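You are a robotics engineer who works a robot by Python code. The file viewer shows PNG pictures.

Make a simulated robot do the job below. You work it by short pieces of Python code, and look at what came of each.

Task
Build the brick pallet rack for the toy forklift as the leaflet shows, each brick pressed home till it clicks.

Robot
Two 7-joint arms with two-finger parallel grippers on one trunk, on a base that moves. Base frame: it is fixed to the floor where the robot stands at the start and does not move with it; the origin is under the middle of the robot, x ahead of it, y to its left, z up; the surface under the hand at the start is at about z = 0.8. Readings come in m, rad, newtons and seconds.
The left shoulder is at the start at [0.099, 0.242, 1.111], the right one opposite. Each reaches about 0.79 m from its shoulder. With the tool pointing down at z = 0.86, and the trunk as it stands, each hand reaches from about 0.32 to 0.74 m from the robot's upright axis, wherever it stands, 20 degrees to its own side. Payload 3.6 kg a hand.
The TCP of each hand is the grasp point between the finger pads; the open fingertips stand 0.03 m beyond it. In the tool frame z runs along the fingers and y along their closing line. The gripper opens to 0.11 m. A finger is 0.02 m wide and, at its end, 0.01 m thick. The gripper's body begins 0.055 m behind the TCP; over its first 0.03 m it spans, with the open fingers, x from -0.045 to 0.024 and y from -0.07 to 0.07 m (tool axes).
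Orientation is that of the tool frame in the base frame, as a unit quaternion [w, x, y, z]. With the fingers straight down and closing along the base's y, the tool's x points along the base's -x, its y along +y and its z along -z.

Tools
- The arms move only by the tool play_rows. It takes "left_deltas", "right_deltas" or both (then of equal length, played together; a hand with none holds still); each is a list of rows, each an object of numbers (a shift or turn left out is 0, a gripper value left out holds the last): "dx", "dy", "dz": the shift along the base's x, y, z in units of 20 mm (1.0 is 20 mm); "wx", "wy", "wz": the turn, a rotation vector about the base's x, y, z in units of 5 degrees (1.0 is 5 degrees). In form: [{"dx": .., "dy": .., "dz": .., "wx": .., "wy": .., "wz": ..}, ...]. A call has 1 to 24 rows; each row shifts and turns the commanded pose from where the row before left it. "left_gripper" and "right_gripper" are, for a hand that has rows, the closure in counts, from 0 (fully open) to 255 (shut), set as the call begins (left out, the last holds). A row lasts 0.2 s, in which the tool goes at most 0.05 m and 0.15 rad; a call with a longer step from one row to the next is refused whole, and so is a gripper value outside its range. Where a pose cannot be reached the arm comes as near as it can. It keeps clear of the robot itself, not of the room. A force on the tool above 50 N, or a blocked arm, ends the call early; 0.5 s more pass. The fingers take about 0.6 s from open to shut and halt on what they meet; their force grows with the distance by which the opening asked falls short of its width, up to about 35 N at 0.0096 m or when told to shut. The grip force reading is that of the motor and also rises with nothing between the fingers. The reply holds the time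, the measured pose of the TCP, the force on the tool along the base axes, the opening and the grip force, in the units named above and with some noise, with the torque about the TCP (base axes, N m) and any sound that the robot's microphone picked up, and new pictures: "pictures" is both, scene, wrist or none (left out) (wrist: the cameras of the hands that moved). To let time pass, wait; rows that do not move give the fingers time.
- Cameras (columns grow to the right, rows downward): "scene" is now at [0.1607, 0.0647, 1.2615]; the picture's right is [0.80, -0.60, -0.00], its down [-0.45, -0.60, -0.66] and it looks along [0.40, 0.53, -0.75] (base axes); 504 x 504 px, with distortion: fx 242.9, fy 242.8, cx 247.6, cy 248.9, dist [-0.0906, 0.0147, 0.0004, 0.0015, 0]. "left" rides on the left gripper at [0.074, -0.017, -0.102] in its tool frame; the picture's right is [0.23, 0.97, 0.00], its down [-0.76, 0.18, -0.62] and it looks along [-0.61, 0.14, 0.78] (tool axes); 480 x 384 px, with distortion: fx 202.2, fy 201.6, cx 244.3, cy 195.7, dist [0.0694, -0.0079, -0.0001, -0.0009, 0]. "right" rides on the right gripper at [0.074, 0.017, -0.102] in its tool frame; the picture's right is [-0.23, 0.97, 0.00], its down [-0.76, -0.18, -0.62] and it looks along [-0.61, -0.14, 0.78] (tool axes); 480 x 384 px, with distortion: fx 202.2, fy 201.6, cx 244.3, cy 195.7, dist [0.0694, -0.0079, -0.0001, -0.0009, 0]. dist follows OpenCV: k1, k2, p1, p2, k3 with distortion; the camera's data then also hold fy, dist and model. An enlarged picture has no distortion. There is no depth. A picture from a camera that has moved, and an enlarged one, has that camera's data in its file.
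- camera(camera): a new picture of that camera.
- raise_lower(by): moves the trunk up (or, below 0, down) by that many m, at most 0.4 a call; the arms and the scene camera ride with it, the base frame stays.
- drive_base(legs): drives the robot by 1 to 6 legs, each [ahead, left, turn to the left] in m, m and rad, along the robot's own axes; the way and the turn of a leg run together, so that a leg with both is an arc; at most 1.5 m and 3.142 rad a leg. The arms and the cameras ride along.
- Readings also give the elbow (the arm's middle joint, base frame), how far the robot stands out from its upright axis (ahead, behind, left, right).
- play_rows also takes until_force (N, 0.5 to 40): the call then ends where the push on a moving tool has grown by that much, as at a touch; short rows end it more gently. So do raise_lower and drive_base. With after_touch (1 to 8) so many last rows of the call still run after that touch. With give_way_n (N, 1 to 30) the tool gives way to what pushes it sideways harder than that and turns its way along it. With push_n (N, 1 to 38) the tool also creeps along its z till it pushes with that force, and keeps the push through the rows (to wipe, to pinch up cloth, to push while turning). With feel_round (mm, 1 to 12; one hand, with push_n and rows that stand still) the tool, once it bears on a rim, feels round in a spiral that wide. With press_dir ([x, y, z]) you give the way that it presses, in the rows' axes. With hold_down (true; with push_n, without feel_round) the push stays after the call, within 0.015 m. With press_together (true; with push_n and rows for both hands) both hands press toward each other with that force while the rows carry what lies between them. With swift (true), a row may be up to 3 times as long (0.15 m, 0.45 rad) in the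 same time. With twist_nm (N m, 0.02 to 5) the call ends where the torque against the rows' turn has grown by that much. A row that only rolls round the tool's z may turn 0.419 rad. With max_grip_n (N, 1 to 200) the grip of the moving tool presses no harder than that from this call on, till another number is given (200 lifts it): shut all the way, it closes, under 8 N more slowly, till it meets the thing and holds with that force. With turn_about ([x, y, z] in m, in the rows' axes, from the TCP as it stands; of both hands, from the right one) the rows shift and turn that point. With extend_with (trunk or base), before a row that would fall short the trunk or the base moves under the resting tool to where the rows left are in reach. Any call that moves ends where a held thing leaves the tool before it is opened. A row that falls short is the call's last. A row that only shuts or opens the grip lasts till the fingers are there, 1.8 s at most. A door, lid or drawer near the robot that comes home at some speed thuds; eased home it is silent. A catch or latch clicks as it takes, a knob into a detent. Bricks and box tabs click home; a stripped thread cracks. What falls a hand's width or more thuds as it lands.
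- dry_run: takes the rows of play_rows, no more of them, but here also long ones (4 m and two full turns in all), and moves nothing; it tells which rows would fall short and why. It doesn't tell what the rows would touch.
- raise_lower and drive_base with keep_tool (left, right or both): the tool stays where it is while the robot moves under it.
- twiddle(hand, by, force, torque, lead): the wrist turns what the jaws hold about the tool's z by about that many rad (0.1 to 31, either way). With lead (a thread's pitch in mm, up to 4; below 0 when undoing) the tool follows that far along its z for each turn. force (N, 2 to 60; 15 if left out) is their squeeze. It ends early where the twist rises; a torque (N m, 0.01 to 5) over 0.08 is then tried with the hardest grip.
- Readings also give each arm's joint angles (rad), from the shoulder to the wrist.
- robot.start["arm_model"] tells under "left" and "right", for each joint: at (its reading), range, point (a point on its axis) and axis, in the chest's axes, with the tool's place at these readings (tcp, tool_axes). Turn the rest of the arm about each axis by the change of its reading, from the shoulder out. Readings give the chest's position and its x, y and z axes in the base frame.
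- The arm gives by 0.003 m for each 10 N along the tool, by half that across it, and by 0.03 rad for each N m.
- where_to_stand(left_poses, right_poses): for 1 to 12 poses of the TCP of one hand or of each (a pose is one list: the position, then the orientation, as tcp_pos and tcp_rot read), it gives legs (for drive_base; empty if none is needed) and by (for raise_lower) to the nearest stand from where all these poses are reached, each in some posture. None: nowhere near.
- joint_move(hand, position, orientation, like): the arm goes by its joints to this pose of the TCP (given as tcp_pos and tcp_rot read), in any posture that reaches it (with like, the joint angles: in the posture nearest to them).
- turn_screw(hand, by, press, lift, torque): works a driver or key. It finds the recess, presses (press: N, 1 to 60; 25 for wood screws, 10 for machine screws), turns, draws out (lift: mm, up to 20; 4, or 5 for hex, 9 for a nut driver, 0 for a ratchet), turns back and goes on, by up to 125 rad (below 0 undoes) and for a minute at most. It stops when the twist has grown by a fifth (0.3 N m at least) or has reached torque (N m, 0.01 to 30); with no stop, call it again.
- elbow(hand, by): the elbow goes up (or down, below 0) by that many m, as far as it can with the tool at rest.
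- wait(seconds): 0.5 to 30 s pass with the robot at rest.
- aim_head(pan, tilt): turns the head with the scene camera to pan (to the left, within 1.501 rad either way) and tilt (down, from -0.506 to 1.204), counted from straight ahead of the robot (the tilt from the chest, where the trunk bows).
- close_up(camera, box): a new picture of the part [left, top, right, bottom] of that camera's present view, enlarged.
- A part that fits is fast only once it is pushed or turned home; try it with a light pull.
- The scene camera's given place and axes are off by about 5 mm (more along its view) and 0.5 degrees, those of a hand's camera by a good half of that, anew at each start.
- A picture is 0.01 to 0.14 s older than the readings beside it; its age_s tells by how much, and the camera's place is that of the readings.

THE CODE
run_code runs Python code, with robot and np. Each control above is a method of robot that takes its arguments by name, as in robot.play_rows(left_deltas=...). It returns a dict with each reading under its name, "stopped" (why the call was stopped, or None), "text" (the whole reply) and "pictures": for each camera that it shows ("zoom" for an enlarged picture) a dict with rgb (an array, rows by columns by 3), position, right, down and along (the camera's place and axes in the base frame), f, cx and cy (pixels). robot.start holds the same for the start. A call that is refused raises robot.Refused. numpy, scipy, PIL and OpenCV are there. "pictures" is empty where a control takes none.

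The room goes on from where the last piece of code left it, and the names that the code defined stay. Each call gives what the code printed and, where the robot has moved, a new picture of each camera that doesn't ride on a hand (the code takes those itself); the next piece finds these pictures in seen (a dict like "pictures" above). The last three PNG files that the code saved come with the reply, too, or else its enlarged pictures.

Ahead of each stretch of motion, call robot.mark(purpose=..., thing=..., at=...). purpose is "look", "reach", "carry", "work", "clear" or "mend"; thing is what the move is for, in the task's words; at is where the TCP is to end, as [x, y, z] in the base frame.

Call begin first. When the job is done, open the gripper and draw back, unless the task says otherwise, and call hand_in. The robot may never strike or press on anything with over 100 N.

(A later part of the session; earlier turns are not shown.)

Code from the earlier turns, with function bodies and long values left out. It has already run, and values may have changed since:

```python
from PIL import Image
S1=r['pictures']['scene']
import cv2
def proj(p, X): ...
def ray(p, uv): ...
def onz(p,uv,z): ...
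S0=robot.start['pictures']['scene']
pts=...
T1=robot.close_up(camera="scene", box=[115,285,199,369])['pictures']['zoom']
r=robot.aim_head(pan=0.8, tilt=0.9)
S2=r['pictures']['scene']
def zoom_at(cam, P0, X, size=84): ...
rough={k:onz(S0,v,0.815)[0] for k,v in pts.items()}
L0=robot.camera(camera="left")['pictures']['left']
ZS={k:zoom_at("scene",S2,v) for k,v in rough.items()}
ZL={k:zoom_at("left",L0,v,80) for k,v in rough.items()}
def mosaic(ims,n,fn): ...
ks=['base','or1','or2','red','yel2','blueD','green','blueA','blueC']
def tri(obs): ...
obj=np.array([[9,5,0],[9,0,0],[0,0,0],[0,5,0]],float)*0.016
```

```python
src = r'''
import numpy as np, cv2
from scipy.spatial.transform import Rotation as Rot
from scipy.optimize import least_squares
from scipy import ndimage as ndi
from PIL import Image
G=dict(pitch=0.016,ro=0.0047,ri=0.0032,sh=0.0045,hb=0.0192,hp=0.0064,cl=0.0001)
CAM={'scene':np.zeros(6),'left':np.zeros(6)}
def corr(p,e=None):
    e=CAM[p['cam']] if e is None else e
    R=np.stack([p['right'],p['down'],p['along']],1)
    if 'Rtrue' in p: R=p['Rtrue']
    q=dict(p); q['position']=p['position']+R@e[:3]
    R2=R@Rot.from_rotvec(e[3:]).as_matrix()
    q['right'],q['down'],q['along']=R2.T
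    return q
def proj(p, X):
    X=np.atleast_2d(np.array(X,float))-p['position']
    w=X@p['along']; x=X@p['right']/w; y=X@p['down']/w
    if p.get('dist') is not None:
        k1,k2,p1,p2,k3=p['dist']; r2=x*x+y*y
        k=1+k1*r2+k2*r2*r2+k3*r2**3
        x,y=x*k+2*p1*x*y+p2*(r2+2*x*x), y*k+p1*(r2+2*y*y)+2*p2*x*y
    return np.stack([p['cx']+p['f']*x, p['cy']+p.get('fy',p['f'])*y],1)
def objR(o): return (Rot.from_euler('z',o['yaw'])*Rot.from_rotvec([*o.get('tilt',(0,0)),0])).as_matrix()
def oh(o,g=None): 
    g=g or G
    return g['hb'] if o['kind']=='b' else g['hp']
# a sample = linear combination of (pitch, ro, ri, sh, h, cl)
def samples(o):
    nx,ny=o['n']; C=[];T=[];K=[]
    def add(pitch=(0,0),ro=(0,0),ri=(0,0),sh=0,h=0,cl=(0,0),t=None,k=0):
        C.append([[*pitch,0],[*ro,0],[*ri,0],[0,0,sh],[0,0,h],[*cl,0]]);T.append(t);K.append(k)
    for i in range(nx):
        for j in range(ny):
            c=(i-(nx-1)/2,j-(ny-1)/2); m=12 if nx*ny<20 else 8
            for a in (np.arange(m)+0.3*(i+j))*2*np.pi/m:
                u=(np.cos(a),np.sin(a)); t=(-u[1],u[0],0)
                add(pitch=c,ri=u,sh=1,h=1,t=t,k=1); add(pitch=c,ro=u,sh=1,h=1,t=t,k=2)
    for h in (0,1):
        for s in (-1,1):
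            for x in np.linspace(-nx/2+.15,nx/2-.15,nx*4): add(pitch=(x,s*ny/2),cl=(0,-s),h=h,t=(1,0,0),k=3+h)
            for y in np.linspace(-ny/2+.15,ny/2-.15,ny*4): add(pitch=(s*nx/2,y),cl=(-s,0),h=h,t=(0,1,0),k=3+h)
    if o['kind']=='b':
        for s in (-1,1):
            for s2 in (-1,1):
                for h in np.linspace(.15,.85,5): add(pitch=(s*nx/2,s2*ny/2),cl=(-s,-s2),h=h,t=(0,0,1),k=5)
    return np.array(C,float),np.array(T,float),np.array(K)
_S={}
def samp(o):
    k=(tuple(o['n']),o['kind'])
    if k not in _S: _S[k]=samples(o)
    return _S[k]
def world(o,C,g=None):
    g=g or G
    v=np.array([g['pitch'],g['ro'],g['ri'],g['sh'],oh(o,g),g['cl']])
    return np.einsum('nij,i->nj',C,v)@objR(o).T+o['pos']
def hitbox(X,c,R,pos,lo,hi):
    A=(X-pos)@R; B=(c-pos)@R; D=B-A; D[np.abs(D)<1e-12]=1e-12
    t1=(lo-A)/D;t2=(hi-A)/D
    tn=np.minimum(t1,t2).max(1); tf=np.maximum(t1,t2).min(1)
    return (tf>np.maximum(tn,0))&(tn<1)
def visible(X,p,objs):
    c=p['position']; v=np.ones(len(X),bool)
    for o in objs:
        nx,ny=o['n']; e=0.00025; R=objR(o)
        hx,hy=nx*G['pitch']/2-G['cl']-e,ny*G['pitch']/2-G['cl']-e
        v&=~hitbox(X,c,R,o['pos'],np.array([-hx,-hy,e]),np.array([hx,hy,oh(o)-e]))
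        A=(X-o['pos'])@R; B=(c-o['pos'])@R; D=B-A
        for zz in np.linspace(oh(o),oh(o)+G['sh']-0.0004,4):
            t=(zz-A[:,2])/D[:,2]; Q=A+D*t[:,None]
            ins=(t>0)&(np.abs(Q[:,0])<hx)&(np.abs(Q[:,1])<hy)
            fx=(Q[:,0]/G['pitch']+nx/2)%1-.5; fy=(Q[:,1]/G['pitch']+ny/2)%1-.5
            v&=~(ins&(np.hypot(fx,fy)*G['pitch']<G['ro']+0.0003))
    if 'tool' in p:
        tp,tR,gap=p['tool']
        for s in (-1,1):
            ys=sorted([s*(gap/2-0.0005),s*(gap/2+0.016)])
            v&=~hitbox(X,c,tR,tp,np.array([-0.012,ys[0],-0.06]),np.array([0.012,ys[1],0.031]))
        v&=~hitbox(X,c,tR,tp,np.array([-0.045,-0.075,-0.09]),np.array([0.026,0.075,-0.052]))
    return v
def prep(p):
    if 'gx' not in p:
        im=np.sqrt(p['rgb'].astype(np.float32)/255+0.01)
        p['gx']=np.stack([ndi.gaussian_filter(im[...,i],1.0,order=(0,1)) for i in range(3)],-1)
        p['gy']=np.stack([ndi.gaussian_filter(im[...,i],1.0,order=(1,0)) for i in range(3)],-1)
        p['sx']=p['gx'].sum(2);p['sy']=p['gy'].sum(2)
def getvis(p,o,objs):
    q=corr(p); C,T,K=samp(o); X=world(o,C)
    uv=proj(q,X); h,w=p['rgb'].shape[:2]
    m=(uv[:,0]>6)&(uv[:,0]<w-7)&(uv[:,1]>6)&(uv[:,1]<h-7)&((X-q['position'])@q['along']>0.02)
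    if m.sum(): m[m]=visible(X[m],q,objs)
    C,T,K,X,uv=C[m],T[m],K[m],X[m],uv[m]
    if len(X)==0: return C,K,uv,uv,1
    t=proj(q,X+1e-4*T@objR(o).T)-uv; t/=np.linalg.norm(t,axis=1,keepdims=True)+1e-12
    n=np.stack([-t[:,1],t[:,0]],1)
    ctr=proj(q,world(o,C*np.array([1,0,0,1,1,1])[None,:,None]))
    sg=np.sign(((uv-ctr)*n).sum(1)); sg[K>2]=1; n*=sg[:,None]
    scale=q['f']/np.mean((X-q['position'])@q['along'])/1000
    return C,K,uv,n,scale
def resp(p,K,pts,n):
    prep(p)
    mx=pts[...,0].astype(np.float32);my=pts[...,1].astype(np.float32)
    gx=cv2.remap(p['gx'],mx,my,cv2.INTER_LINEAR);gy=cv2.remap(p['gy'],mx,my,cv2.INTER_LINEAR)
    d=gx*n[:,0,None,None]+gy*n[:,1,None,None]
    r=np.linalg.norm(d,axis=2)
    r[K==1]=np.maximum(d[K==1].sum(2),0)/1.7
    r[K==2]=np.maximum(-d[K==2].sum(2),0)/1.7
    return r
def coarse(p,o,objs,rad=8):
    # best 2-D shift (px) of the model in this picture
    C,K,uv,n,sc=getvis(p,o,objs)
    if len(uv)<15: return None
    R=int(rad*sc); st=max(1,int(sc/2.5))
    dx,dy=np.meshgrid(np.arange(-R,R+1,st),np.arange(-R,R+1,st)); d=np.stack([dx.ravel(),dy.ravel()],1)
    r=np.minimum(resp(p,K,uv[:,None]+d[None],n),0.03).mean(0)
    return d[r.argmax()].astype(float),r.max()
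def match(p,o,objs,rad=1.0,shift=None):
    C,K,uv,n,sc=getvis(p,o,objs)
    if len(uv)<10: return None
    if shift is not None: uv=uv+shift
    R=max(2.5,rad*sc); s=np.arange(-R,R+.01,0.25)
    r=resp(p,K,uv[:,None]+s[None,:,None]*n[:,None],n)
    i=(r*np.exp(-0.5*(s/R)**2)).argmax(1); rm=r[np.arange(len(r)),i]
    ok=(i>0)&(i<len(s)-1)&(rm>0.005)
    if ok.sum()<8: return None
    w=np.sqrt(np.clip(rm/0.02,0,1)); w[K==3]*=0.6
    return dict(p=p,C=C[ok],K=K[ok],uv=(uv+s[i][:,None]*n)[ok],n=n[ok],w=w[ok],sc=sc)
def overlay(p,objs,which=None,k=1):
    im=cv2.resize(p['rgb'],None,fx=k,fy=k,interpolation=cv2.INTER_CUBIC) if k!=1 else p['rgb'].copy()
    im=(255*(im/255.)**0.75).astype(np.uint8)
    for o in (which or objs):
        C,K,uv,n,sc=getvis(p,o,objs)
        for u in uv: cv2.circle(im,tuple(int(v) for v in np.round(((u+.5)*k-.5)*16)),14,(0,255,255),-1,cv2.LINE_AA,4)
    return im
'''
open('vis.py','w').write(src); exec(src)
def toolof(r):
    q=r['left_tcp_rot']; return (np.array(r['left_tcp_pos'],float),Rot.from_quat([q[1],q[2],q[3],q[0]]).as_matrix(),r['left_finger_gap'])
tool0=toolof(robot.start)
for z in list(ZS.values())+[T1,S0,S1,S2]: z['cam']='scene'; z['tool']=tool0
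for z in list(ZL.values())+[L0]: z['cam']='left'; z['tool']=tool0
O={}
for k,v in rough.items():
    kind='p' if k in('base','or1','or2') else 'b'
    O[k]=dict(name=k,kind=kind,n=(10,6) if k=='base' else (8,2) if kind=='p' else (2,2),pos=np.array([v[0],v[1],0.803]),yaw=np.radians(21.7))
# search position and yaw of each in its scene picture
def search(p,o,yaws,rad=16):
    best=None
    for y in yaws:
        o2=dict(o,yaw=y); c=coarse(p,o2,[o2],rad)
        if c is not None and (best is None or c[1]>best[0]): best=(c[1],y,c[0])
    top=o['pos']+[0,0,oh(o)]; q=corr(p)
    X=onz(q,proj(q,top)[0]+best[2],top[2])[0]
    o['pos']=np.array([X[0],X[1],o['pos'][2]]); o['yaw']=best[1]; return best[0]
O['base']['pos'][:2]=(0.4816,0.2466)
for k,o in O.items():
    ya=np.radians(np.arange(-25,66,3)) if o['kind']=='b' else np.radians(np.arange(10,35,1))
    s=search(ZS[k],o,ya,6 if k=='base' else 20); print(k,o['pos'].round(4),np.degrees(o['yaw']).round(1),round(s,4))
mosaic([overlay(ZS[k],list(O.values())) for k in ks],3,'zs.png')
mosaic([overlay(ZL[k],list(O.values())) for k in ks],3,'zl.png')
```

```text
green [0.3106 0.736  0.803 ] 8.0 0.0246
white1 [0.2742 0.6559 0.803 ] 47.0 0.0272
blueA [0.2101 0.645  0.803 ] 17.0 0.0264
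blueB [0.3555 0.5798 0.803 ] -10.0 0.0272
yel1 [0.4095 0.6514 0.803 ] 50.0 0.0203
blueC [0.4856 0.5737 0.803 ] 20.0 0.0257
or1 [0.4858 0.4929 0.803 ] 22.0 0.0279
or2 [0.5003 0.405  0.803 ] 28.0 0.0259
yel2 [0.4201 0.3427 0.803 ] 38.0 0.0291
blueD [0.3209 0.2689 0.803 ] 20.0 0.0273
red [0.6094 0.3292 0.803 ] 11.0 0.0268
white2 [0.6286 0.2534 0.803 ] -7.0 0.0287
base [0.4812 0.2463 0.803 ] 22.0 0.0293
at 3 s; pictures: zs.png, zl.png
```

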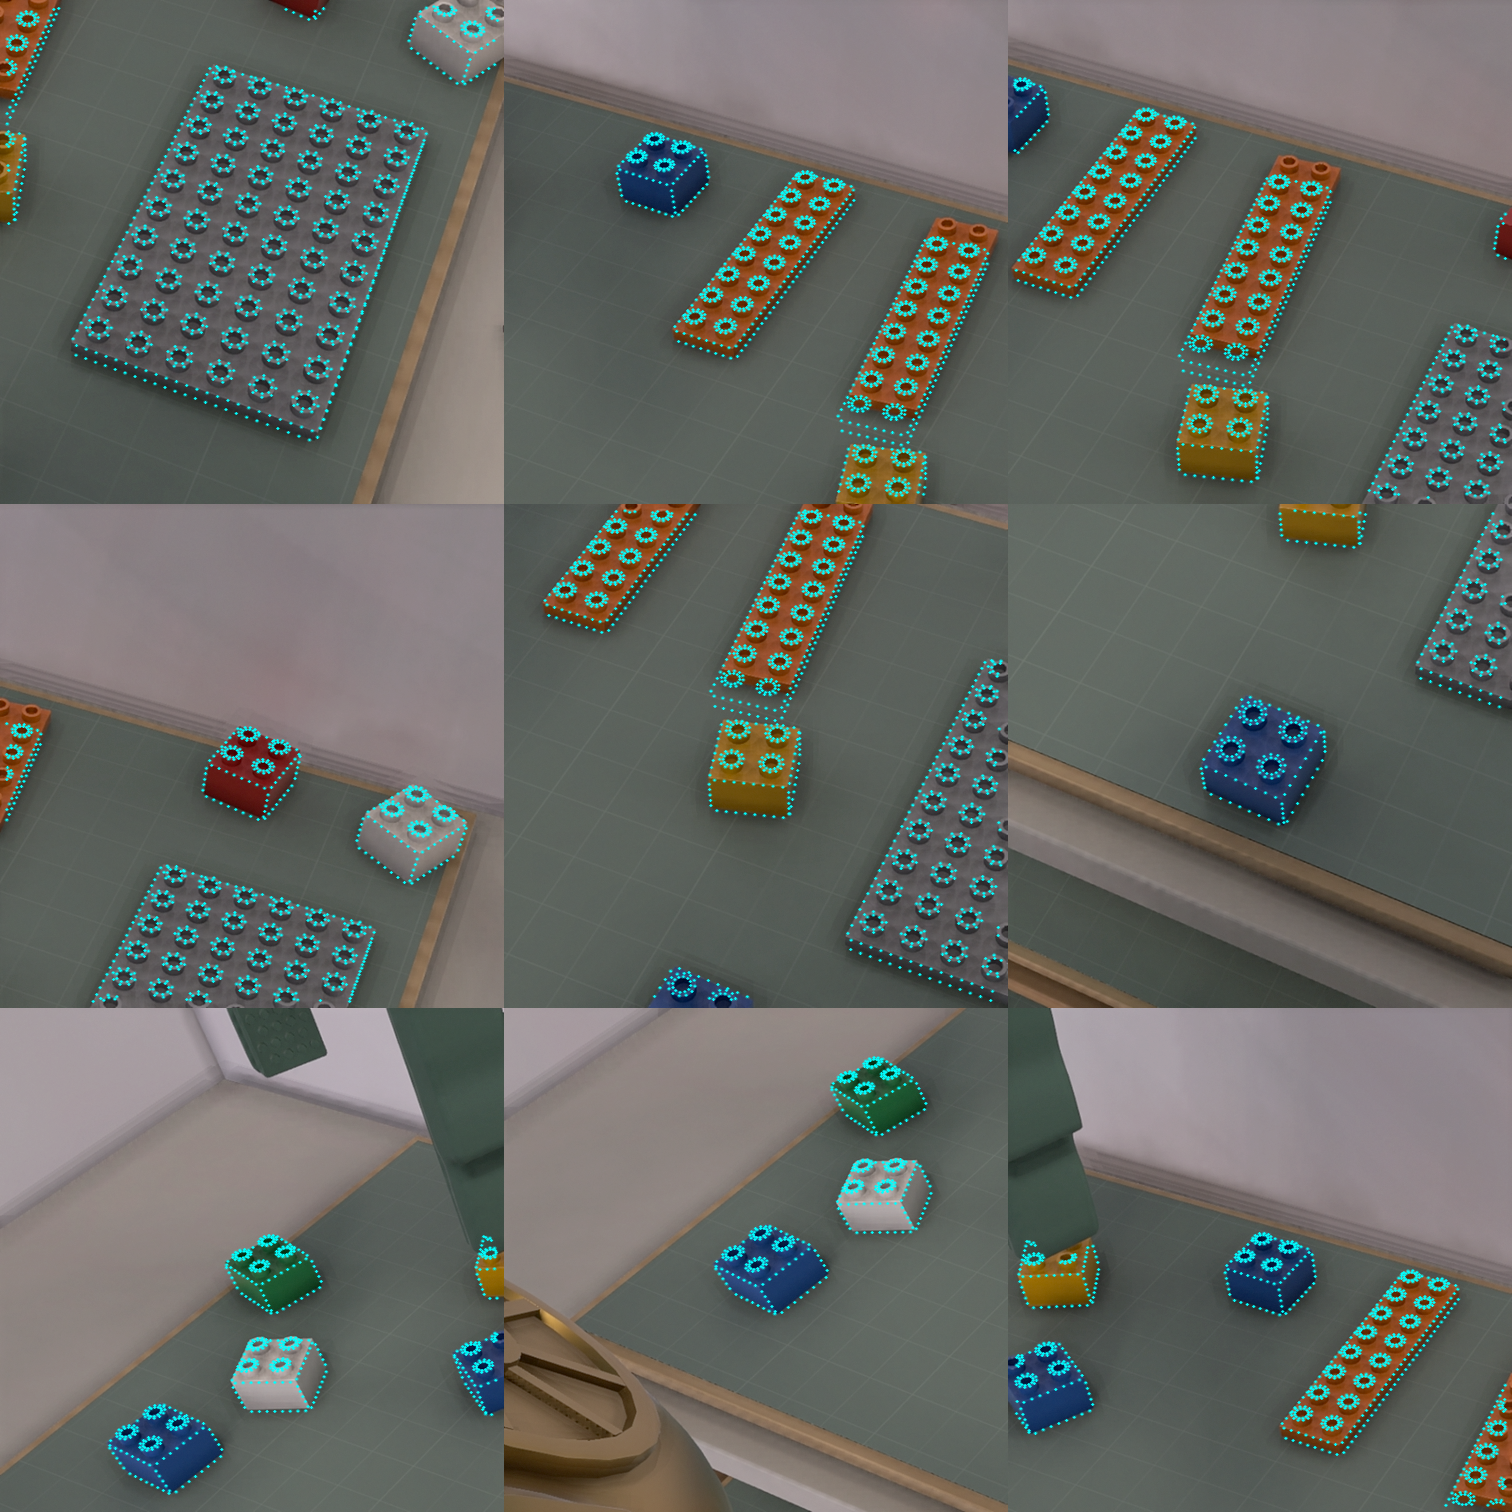

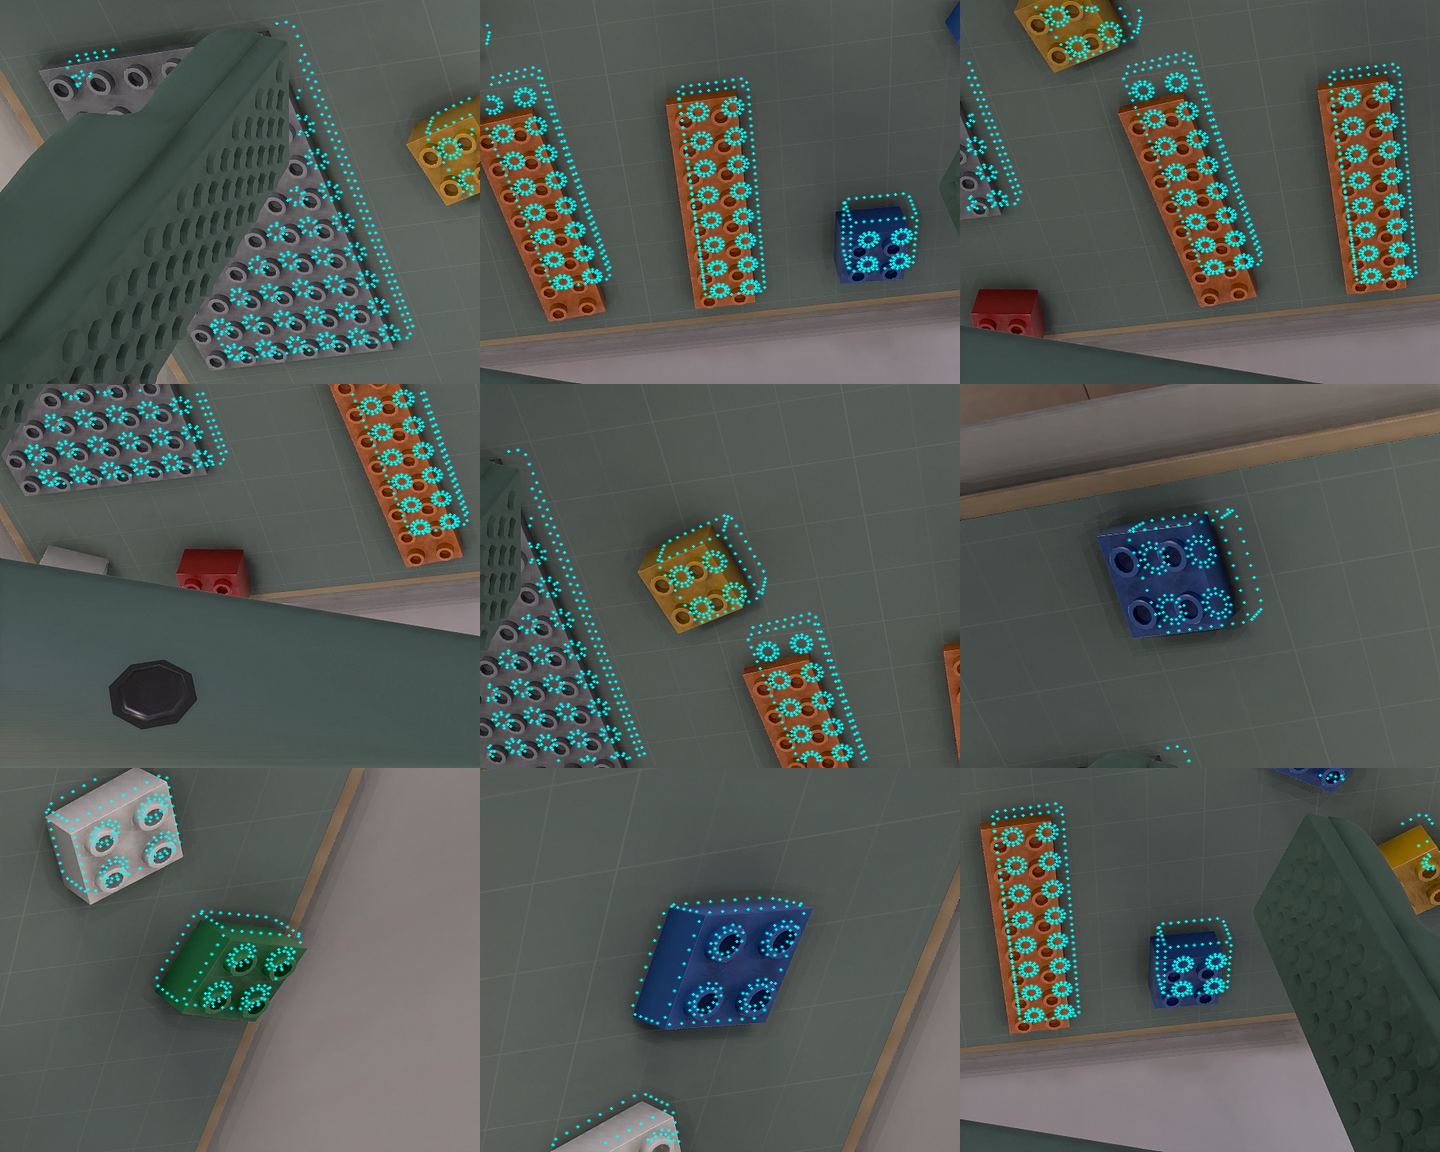

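```python
src2=r'''
def blockres(m,o,e,g,de=None):
    q=corr(m['p'],e if de is None else e+de); uv=proj(q,world(o,m['C'],g))
    return ((uv-m['uv'])*m['n']).sum(1)
def bundle(blocks,free_o,cams=('scene','left'),gkeys=(),zgroup=None,iters=6,jit=(0.0002,0.0007),verbose=False):
    # blocks: list of (m,o); free_o: list of (o,dofs) with dofs from x y z w(yaw) a b(tilts); zgroup: objects sharing one z shift
    idx={};pri=[]
    def new(key,sig,cur=0.): idx[key]=len(pri);pri.append((sig,cur))
    PR={'scene':[.004,.004,.008,.007,.007,.007],'left':[.002,.002,.004,.004,.004,.004]}
    for c in cams:
        for i in range(6): new((c,i),PR[c][i])
    for k in gkeys: new(('g',k),0.002)
    for o,d in free_o:
        for k in d: new((id(o),k),1.0)
    if zgroup: new('zg',1.0)
    zs={id(o) for o in (zgroup or [])}
    J_={}
    if jit:
        for m,o in blocks:
            gk=m['p']['grp']
            if gk not in J_:
                J_[gk]=np.zeros(6)
                for i in range(6): new(('j',gk,i),jit[i//3])
    N=len(pri)
    def mv(o,k,d):
        o=dict(o);o['pos']=o['pos'].copy()
        if k in 'xyz': o['pos']['xyz'.index(k)]+=d
        elif k=='w': o['yaw']+=d
        else:
            t=list(o.get('tilt',(0,0)));t['ab'.index(k)]+=d;o['tilt']=t
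        return o
    for it in range(iters):
        H=np.zeros((N,N));b=np.zeros(N);allr=[]
        for m,o in blocks:
            c=m['p']['cam'];gk=m['p'].get('grp');e=CAM[c]+J_.get(gk,0);r=blockres(m,o,e,G);cols=[];ids=[];h=1e-6
            if c in cams or jit:
                for i in range(6):
                    d=np.zeros(6);d[i]=h;col=(blockres(m,o,e+d,G)-r)/h
                    if c in cams: cols.append(col);ids.append(idx[(c,i)])
                    if jit: cols.append(col);ids.append(idx[('j',gk,i)])
            for k in gkeys: cols.append((blockres(m,o,e,dict(G,**{k:G[k]+h}))-r)/h);ids.append(idx[('g',k)])
            for k in 'xyzwab':
                if (id(o),k) in idx: cols.append((blockres(m,mv(o,k,h),e,G)-r)/h);ids.append(idx[(id(o),k)])
            if id(o) in zs: cols.append((blockres(m,mv(o,'z',h),e,G)-r)/h);ids.append(idx['zg'])
            allr.append(r)
            if not cols: continue
            J=np.stack(cols,1); s=0.7*max(1,np.median(np.abs(r))*1.5)
            w=m['w']**2/(1+(r/s)**2)/1.5**2
            H[np.ix_(ids,ids)]+=J.T@(J*w[:,None]); b[ids]+=J.T@(w*r)
        for key,i in idx.items():
            cur=CAM[key[0]][key[1]] if key[0] in cams else J_[key[1]][key[2]] if key[0]=='j' else 0
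            H[i,i]+=1/pri[i][0]**2; b[i]+=cur/pri[i][0]**2
        dx=-np.linalg.solve(H,b)
        for c in cams: CAM[c]=CAM[c]+np.array([dx[idx[(c,i)]] for i in range(6)])
        for gk in J_: J_[gk]+=np.array([dx[idx[('j',gk,i)]] for i in range(6)])
        for k in gkeys: G[k]+=dx[idx[('g',k)]]
        for o,d in free_o:
            for k in d: o.update(mv(o,k,dx[idx[(id(o),k)]]))
        for o in (zgroup or []): o.update(mv(o,'z',dx[idx['zg']]))
    sd=np.sqrt(np.diag(np.linalg.inv(H)))
    rr=np.concatenate(allr)
    if verbose:
        print('n',len(rr),'med res',np.median(np.abs(rr)).round(3))
        for c in cams: print(c,(CAM[c]*1000).round(2),'sd',np.array([sd[idx[(c,i)]]*1000 for i in range(6)]).round(2))
        if gkeys: print({k:round(G[k]*1000,3) for k in G})
        if zgroup: print('z sd',sd[idx['zg']])
        if jit: print('jit',{k:(v*1000).round(1).tolist() for k,v in J_.items()})
    return J_,np.median(np.abs(rr))
'''
open('vis2.py','w').write(src2); exec(src2)
o=O['or2']; o['pos'][:2]+=0.016*np.array([np.cos(o['yaw']),np.sin(o['yaw'])])
for z in ZS.values(): z['grp']='s2'
for z in ZL.values(): z['grp']='l0'
T1['grp']='s1'
objs=list(O.values())
def pairs_all():
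    P=[(ZS[k],O[k]) for k in O]+[(ZL[k],O[k]) for k in O if k not in('white2',)]+[(T1,O['base']),(T1,O['red']),(T1,O['white2'])]
    return P
G['hp']=0.005
for o in objs:
    if o['kind']=='p': o['pos'][2]+=0.0014
bl=[]
for k,o in O.items():
    m=match(ZS[k],o,objs,1.2)
    if m: bl.append((m,o))
    if o['kind']=='b' and k not in('white2','red','yel1'):
        c=coarse(ZL[k],o,objs,13); m=match(ZL[k],o,objs,1.2,c[0]); print(k,c); bl.append((m,o))
bundle(bl,[(o,'xyw') for o in objs],zgroup=objs,verbose=True)
for o in objs: o['pos'][2]=O['green']['pos'][2]
for rad in (2.5,1.5,1,0.7):
    bl=[(match(p,o,objs,rad),o) for p,o in pairs_all()]; bl=[b for b in bl if b[0]]
    bundle(bl,[(o,'xyw') for o in objs],zgroup=objs,gkeys=('ro','ri','sh','hb','hp','cl'),verbose=True)
for k,o in O.items(): print(k,o['pos'].round(4),np.degrees(o['yaw']).round(1))
mosaic([overlay(ZL[k],objs) for k in ks[:-1]]+[overlay(T1,objs)],3,'zl.png')
```

```text
green (array([ 2., 10.]), np.float64(0.025653617565241867))
white1 (array([ 1., 10.]), np.float64(0.027719307633547005))
blueA (array([3., 4.]), np.float64(0.026973507797062996))
blueB (array([-7., 10.]), np.float64(0.027559871320302524))
blueC (array([-9., 13.]), np.float64(0.027736499798441637))
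yel2 (array([-19.,  10.]), np.float64(0.028802029852958495))
blueD (array([-29.,   5.]), np.float64(0.028078178373782146))
n 4644 med res 0.422
scene [  5.49  -2.11 -10.25  -2.06  -1.19   2.19] sd [2.15 1.92 3.4  1.   2.31 2.78]
left [ 1.15 -1.1   0.72  1.52 -1.5   0.29] sd [1.82 1.8  3.49 1.5  2.39 2.77]
z sd 0.0029917647678564395
jit {'s2': [0.0, -0.0, -0.0, -0.0, -0.0, 0.0], 'l0': [0.0, -0.0, 0.0, 0.0, -0.0, 0.0]}
n 7083 med res 0.31
scene [  2.65  -2.4  -12.28  -1.26   4.1    3.38] sd [1.01 1.67 1.87 0.8  1.99 2.03]
left [ 0.92 -2.38 -1.25 -2.29 -5.27  0.48] sd [1.11 1.49 2.28 1.13 1.87 2.14]
{'pitch': 16.0, 'ro': np.float64(4.548), 'ri': np.float64(2.752), 'sh': np.float64(4.236), 'hb': np.float64(18.526), 'hp': np.float64(5.661), 'cl': np.float64(0.196)}
z sd 0.0023825366818566794
jit {'s2': [0.0, 0.0, 0.0, -0.4, -0.5, -0.9], 'l0': [0.0, -0.0, -0.0, -0.1, -0.2, 0.0], 's1': [-0.0, -0.0, -0.0, 0.4, 0.6, 0.9]}
n 7099 med res 0.264
scene [  2.64  -2.16 -12.6   -0.9    3.64   3.12] sd [1.02 1.67 1.87 0.79 1.99 2.03]
left [ 0.75 -2.42 -1.78 -2.2  -5.25  0.47] sd [1.11 1.49 2.28 1.1  1.87 2.14]
{'pitch': 16.0, 'ro': np.float64(4.576), 'ri': np.float64(2.767), 'sh': np.float64(4.197), 'hb': np.float64(18.597), 'hp': np.float64(5.8), 'cl': np.float64(0.21)}
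z sd 0.0023777113873855566
jit {'s2': [0.0, 0.0, 0.0, -0.5, -0.2, -0.5], 'l0': [0.0, -0.0, -0.0, -0.1, -0.2, 0.0], 's1': [-0.0, -0.0, -0.0, 0.5, 0.2, 0.5]}
n 6894 med res 0.226
scene [  2.49  -2.03 -12.86  -1.08   3.19   2.71] sd [1.04 1.67 1.88 0.8  1.99 2.05]
left [ 0.87 -2.63 -2.14 -2.05 -5.1   0.34] sd [1.11 1.5  2.3  1.09 1.87 2.15]
{'pitch': 16.0, 'ro': np.float64(4.596), 'ri': np.float64(2.82), 'sh': np.float64(4.188), 'hb': np.float64(18.652), 'hp': np.float64(5.878), 'cl': np.float64(0.207)}
z sd 0.00238220079462464
jit {'s2': [0.0, 0.0, -0.0, -0.4, -0.1, -0.2], 'l0': [0.0, -0.0, -0.0, -0.1, -0.2, 0.0], 's1': [-0.0, -0.0, -0.0, 0.4, 0.1, 0.3]}
n 6886 med res 0.206
scene [  2.32  -1.9  -13.16  -1.27   3.23   2.82] sd [1.04 1.67 1.88 0.81 1.99 2.06]
left [ 0.88 -2.75 -2.43 -1.94 -5.22  0.46] sd [1.11 1.5  2.3  1.08 1.87 2.15]
{'pitch': 16.0, 'ro': np.float64(4.602), 'ri': np.float64(2.845), 'sh': np.float64(4.201), 'hb': np.float64(18.63), 'hp': np.float64(5.869), 'cl': np.float64(0.205)}
z sd 0.002381978901044084
jit {'s2': [0.0, 0.0, -0.0, -0.3, -0.1, -0.3], 'l0': [0.0, -0.0, -0.0, -0.1, -0.2, 0.0], 's1': [-0.0, -0.0, -0.0, 0.3, 0.1, 0.3]}
green [0.3098 0.727  0.8146] 6.2
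white1 [0.2736 0.6483 0.8146] 47.7
blueA [0.2092 0.6371 0.8146] 16.6
blueB [0.3541 0.5714 0.8146] -9.6
yel1 [0.4085 0.6427 0.8146] 49.0
blueC [0.4844 0.5647 0.8146] 19.2
or1 [0.4839 0.4842 0.8146] 21.7
or2 [0.5123 0.4037 0.8146] 27.6
yel2 [0.4181 0.3346 0.8146] 36.5
blueD [0.3185 0.2608 0.8146] 19.2
red [0.6075 0.3203 0.8146] 12.2
white2 [0.6264 0.2445 0.8146] -6.8
base [0.4789 0.2378 0.8146] 21.5
at 3 s; pictures: zl.png
```

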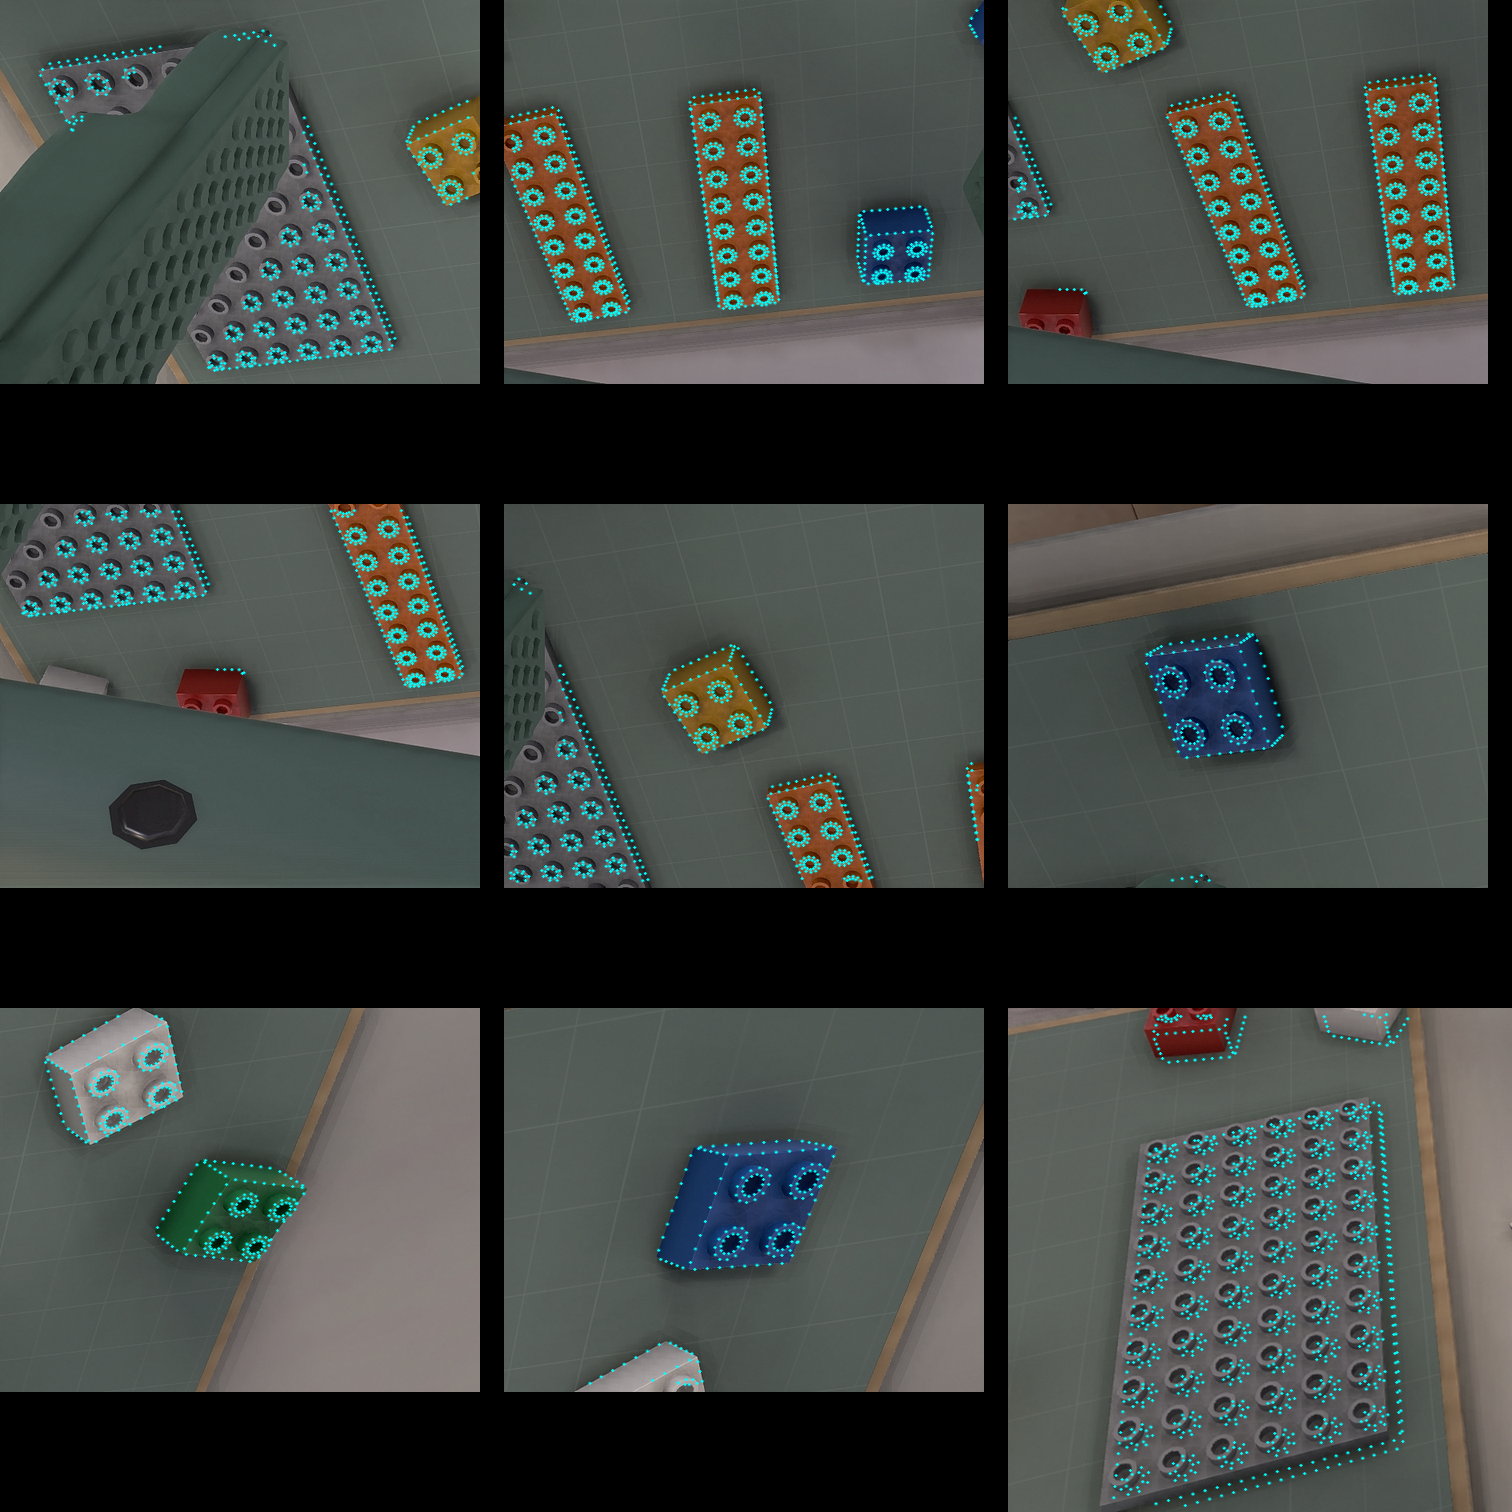

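```python
for it,rad in enumerate((1.2,1.0,0.7,0.7)):
    bl=[]
    for p,o in pairs_all():
        sh=coarse(p,o,objs,7)[0] if (p is T1 and it==0) else None
        m=match(p,o,objs,rad,sh)
        if m: bl.append((m,o))
    bundle(bl,[(o,'xyw') for o in objs],zgroup=objs,gkeys=('pitch','ro','ri','sh','hb','hp','cl'),verbose=it in(0,3))
for k,o in O.items(): print(k,o['pos'].round(4),np.degrees(o['yaw']).round(1))
# top-down view of the table from the scene camera
def topdown(p,z,x0=0.05,x1=0.8,y0=0.0,y1=0.95,res=0.001):
    xs=np.arange(x1,x0,-res);ys=np.arange(y1,y0,-res)
    YY,XX=np.meshgrid(ys,xs);q=proj(corr(p),np.stack([XX.ravel(),YY.ravel(),np.full(XX.size,z)],1)).reshape(*XX.shape,2).astype(np.float32)
    return cv2.remap(p['rgb'],q[...,0],q[...,1],cv2.INTER_CUBIC)
Zw=robot.close_up(camera="scene", box=[60,120,360,370])['pictures']['zoom'];Zw['cam']='scene'
Image.fromarray(topdown(Zw,O['base']['pos'][2])).save('td.png')
Zc=robot.close_up(camera="scene", box=[290,180,374,264])['pictures']['zoom'];Zc['cam']='scene'
Image.fromarray(cv2.resize(Zc['rgb'],None,fx=2,fy=2,interpolation=cv2.INTER_CUBIC)).save('zc.png')
```

```text
n 7415 med res 0.196
scene [ 7.77 -4.38 -9.26 -1.83 -0.63 -2.89] sd [1.07 1.73 2.07 0.75 1.97 1.99]
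left [-0.23 -0.16  1.72 -2.22 -1.35 -4.62] sd [1.9  1.47 2.95 1.07 1.85 2.12]
{'pitch': np.float64(16.017), 'ro': np.float64(4.603), 'ri': np.float64(2.87), 'sh': np.float64(4.215), 'hb': np.float64(18.671), 'hp': np.float64(5.932), 'cl': np.float64(0.215)}
z sd 0.004505443002067485
jit {'s2': [-0.0, -0.1, -0.0, 0.3, -0.2, 0.2], 'l0': [-0.0, -0.0, 0.0, -0.1, -0.0, -0.1], 's1': [0.0, 0.0, 0.0, -0.3, 0.2, -0.2]}
n 7255 med res 0.176
scene [ 8.35 -4.42 -9.09 -1.56 -0.7  -2.83] sd [1.08 1.73 2.07 0.75 1.98 2.  ]
left [-0.39  0.21  2.19 -2.22 -1.37 -4.4 ] sd [1.9  1.48 2.95 1.12 1.86 2.13]
{'pitch': np.float64(16.028), 'ro': np.float64(4.613), 'ri': np.float64(2.885), 'sh': np.float64(4.198), 'hb': np.float64(18.654), 'hp': np.float64(5.893), 'cl': np.float64(0.211)}
z sd 0.004508682948661902
jit {'s2': [-0.0, -0.0, 0.0, 0.0, -0.1, 0.2], 'l0': [-0.0, 0.0, 0.0, -0.1, -0.0, -0.1], 's1': [0.0, 0.0, -0.0, -0.1, 0.1, -0.2]}
green [0.3132 0.7282 0.8123] 6.6
white1 [0.2775 0.6491 0.8123] 48.1
blueA [0.213  0.6375 0.8123] 17.0
blueB [0.3586 0.5726 0.8123] -9.3
yel1 [0.4125 0.6443 0.8123] 49.6
blueC [0.4892 0.5668 0.8123] 19.5
or1 [0.4891 0.4861 0.8123] 22.1
or2 [0.5181 0.4057 0.8123] 28.0
yel2 [0.4242 0.3358 0.8123] 36.8
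blueD [0.3249 0.2613 0.8123] 19.5
red [0.614  0.3227 0.8123] 12.7
white2 [0.6335 0.2469 0.8123] -6.5
base [0.4857 0.2393 0.8123] 21.9
at 3 s; pictures: td.png, zc.png
```

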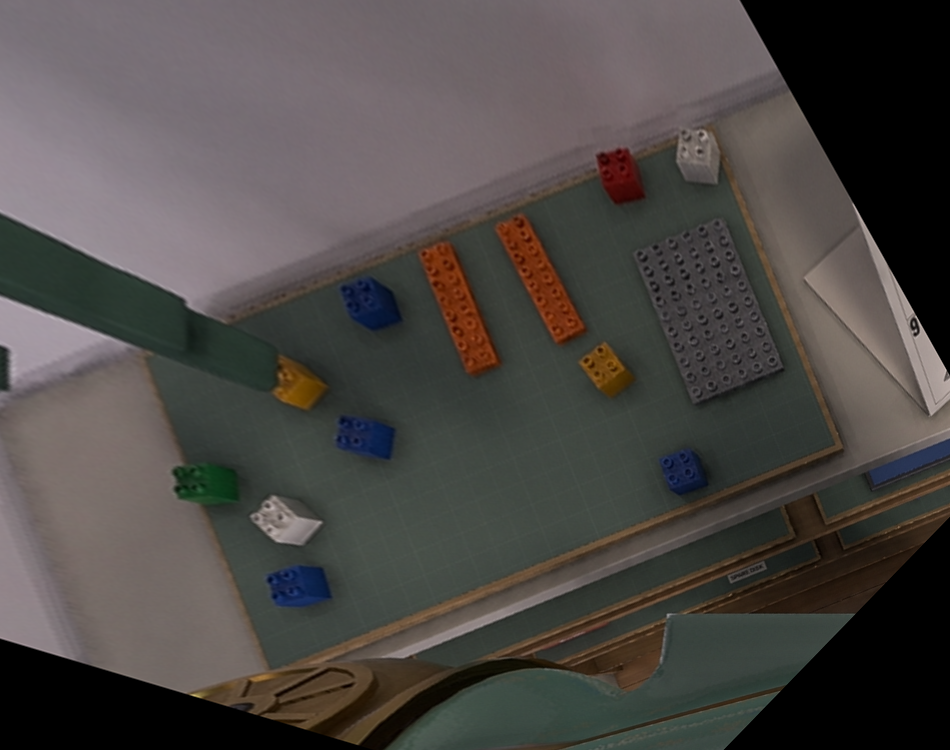

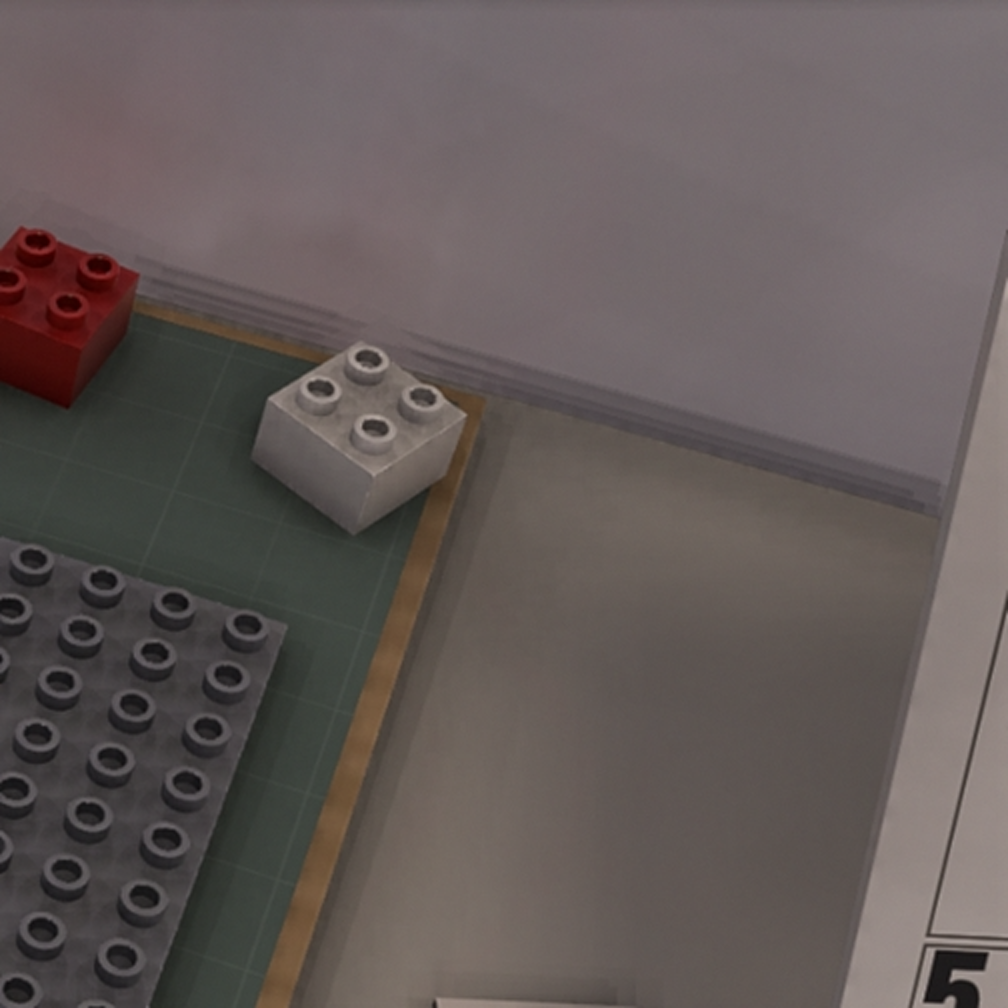

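```python
R0=robot.camera(camera="right")['pictures']['right']
Image.fromarray(cv2.resize(R0['rgb'],None,fx=2,fy=2,interpolation=cv2.INTER_CUBIC)).save('r0.png')
Image.fromarray(cv2.resize(S1['rgb'][50:350,300:],None,fx=4,fy=4,interpolation=cv2.INTER_CUBIC)).save('s1.png')
Zf=robot.close_up(camera="left", box=[330,130,480,260])['pictures']['zoom'];Zf['cam']='left'
Image.fromarray(cv2.resize(Zf['rgb'],None,fx=2,fy=2,interpolation=cv2.INTER_CUBIC)).save('zf.png')
E=np.vstack([onz(corr(Zc),[(245,199),(470,257.5)],0.8),onz(corr(ZS['green']),[(222,76),(410,125)],0.8)]);print(E)
d=E[2]-E[1];d/=np.linalg.norm(d);nw=np.array([d[1],-d[0],0]);print(nw,np.degrees(np.arctan2(nw[1],nw[0])),E@nw)
for k in O: print(k,(E[0]@nw-O[k]['pos']@nw).round(3))
```

```text
[[0.69023714 0.24165545 0.8       ]
 [0.73205417 0.14595255 0.8       ]
 [0.38996457 0.97719432 0.8       ]
 [0.450496   0.83636749 0.8       ]]
[0.9247511  0.38057247 0.        ] 22.36914718625841 [0.73026497 0.73251342 0.73251342 0.73489511]
green 0.164
white1 0.227
blueA 0.291
blueB 0.181
yel1 0.104
blueC 0.062
or1 0.093
or2 0.097
yel2 0.21
blueD 0.33
red 0.04
white2 0.05
base 0.19
at 3 s; pictures: r0.png, s1.png, zf.png
```

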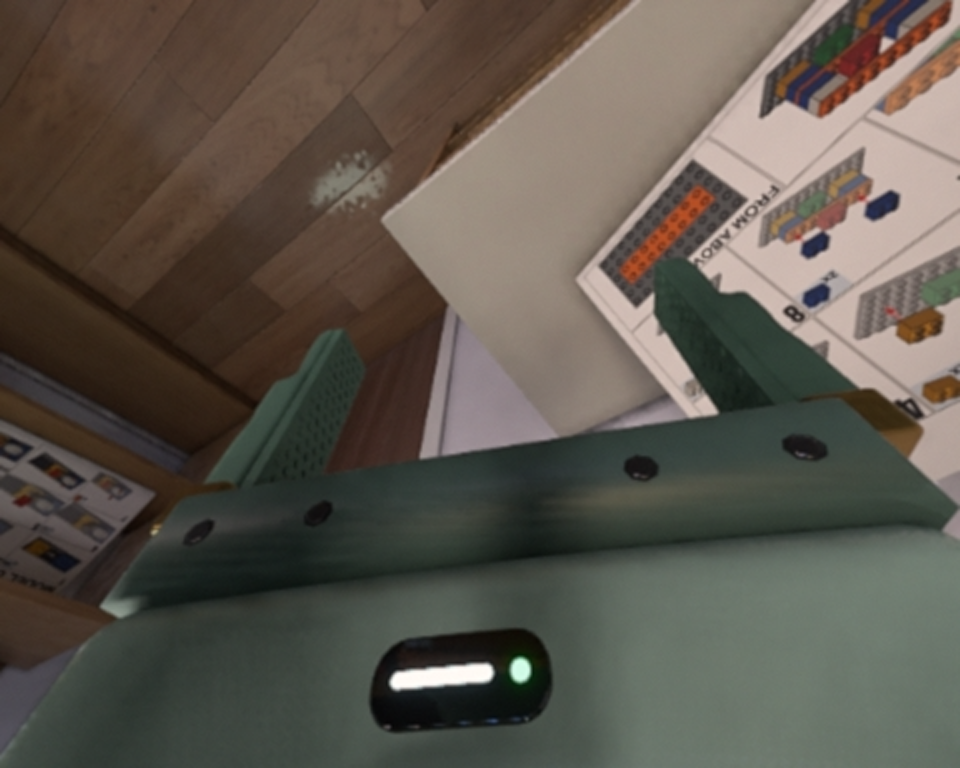

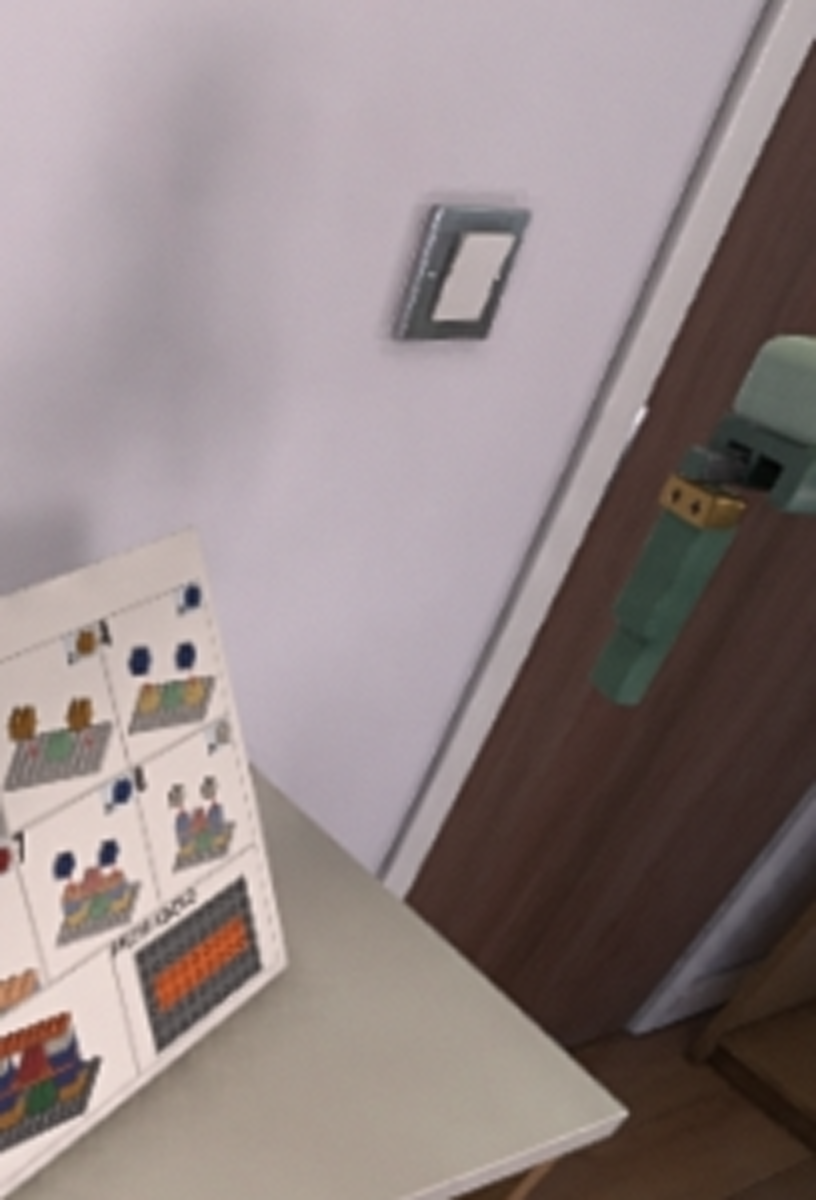

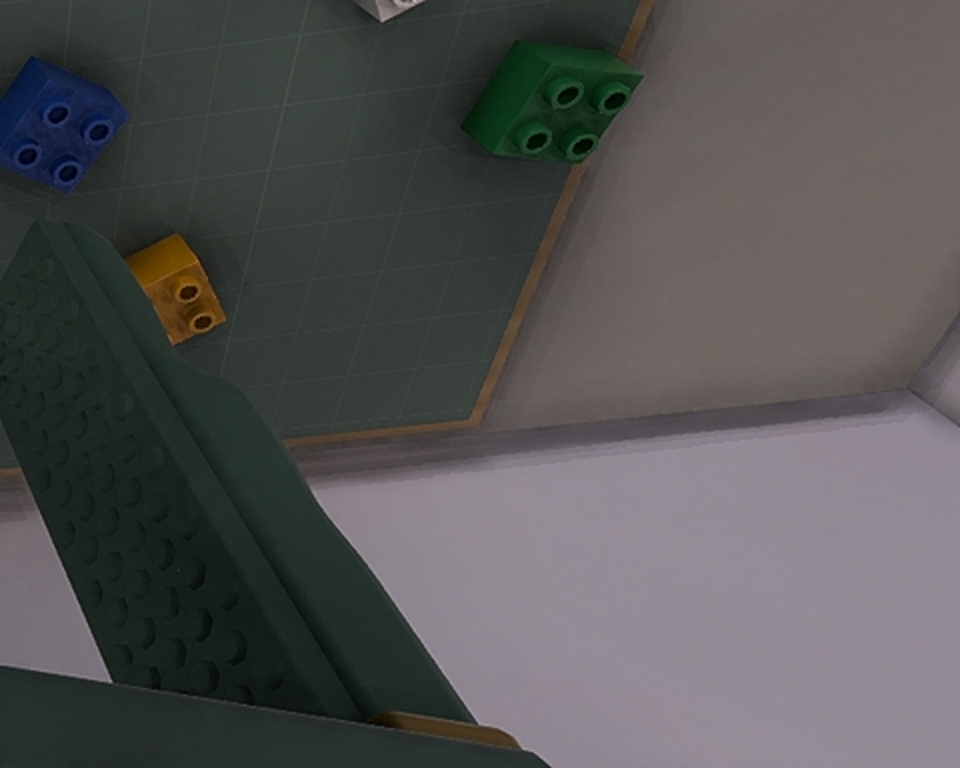

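```python
NW=nw.copy(); WALL=0.7315
def Rtool(yaw,lean=0.):
    # lean>0: the hand leans back toward the robot, about the closing line
    return (Rot.from_euler('z',yaw)*Rot.from_euler('y',-lean)*Rot.from_quat([0,1,0,0])).as_matrix()
print(Rtool(0,0.3).round(2))
def tiptest(P0,tool,fn):
    tp,tR,gap=tool; ims=[];zs=[]
    for s in (-1,1):
        z=zoom_at("left",P0,tp+tR@[0,s*gap/2,0.022],64); z['cam']='left'; zs.append(z)
        im=cv2.resize((255*(z['rgb']/255.)**0.6).astype(np.uint8),None,fx=2,fy=2,interpolation=cv2.INTER_CUBIC)
        for yy in (gap/2,gap/2+0.01):
            q=proj(corr(z),tp+np.array([[.01,s*yy,0],[.01,s*yy,.03],[-.01,s*yy,.03],[-.01,s*yy,0]])@tR.T)*2+.5
            cv2.polylines(im,[q.astype(np.int32)],False,(255,255,0),1,cv2.LINE_AA)
        ims.append(im)
    mosaic(ims,2,fn); return zs
F0=tiptest(L0,tool0,'tips.png')
def rows_between(p0,R0_,p1,R1_,n=1):
    d=(np.array(p1)-p0)/n/0.02; w=Rot.from_matrix(R1_@R0_.T).as_rotvec()/n/np.radians(5)
    return [dict(dx=d[0],dy=d[1],dz=d[2],wx=w[0],wy=w[1],wz=w[2]) for i in range(n)]
for k,o in O.items():
    lean=np.radians(20) if k in('red','white2','blueC') else 0
    g=o['pos']+[0,0,0.037]; Rg=Rtool(o['yaw'],lean)
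    rows=rows_between(tool0[0],tool0[1],g+[0,0,0.1],Rg)+rows_between(g+[0,0,0.1],Rg,g,Rg)
    print(k,robot.dry_run(left_deltas=rows)['text'][:300])
```

```text
[[-0.96  0.    0.3 ]
 [ 0.    1.    0.  ]
 [-0.3   0.   -0.96]]
green every row is in reach
white1 every row is in reach
blueA every row is in reach
blueB every row is in reach
yel1 every row is in reach
blueC every row is in reach
or1 every row is in reach
or2 every row is in reach
yel2 every row is in reach
blueD left hand would fall short: row 1, 2 (row 1: joint 4 at its end (1 is at the shoulder); short by 0.087 m and 0.157 rad; the last pose is in reach with the trunk moved by 0.05 m; with extend_with the robot looks for a place from which the rows are in reach)
red every row is in reach
white2 every row is in reach
base every row is in reach
at 3 s; pictures: scene, tips.png
```

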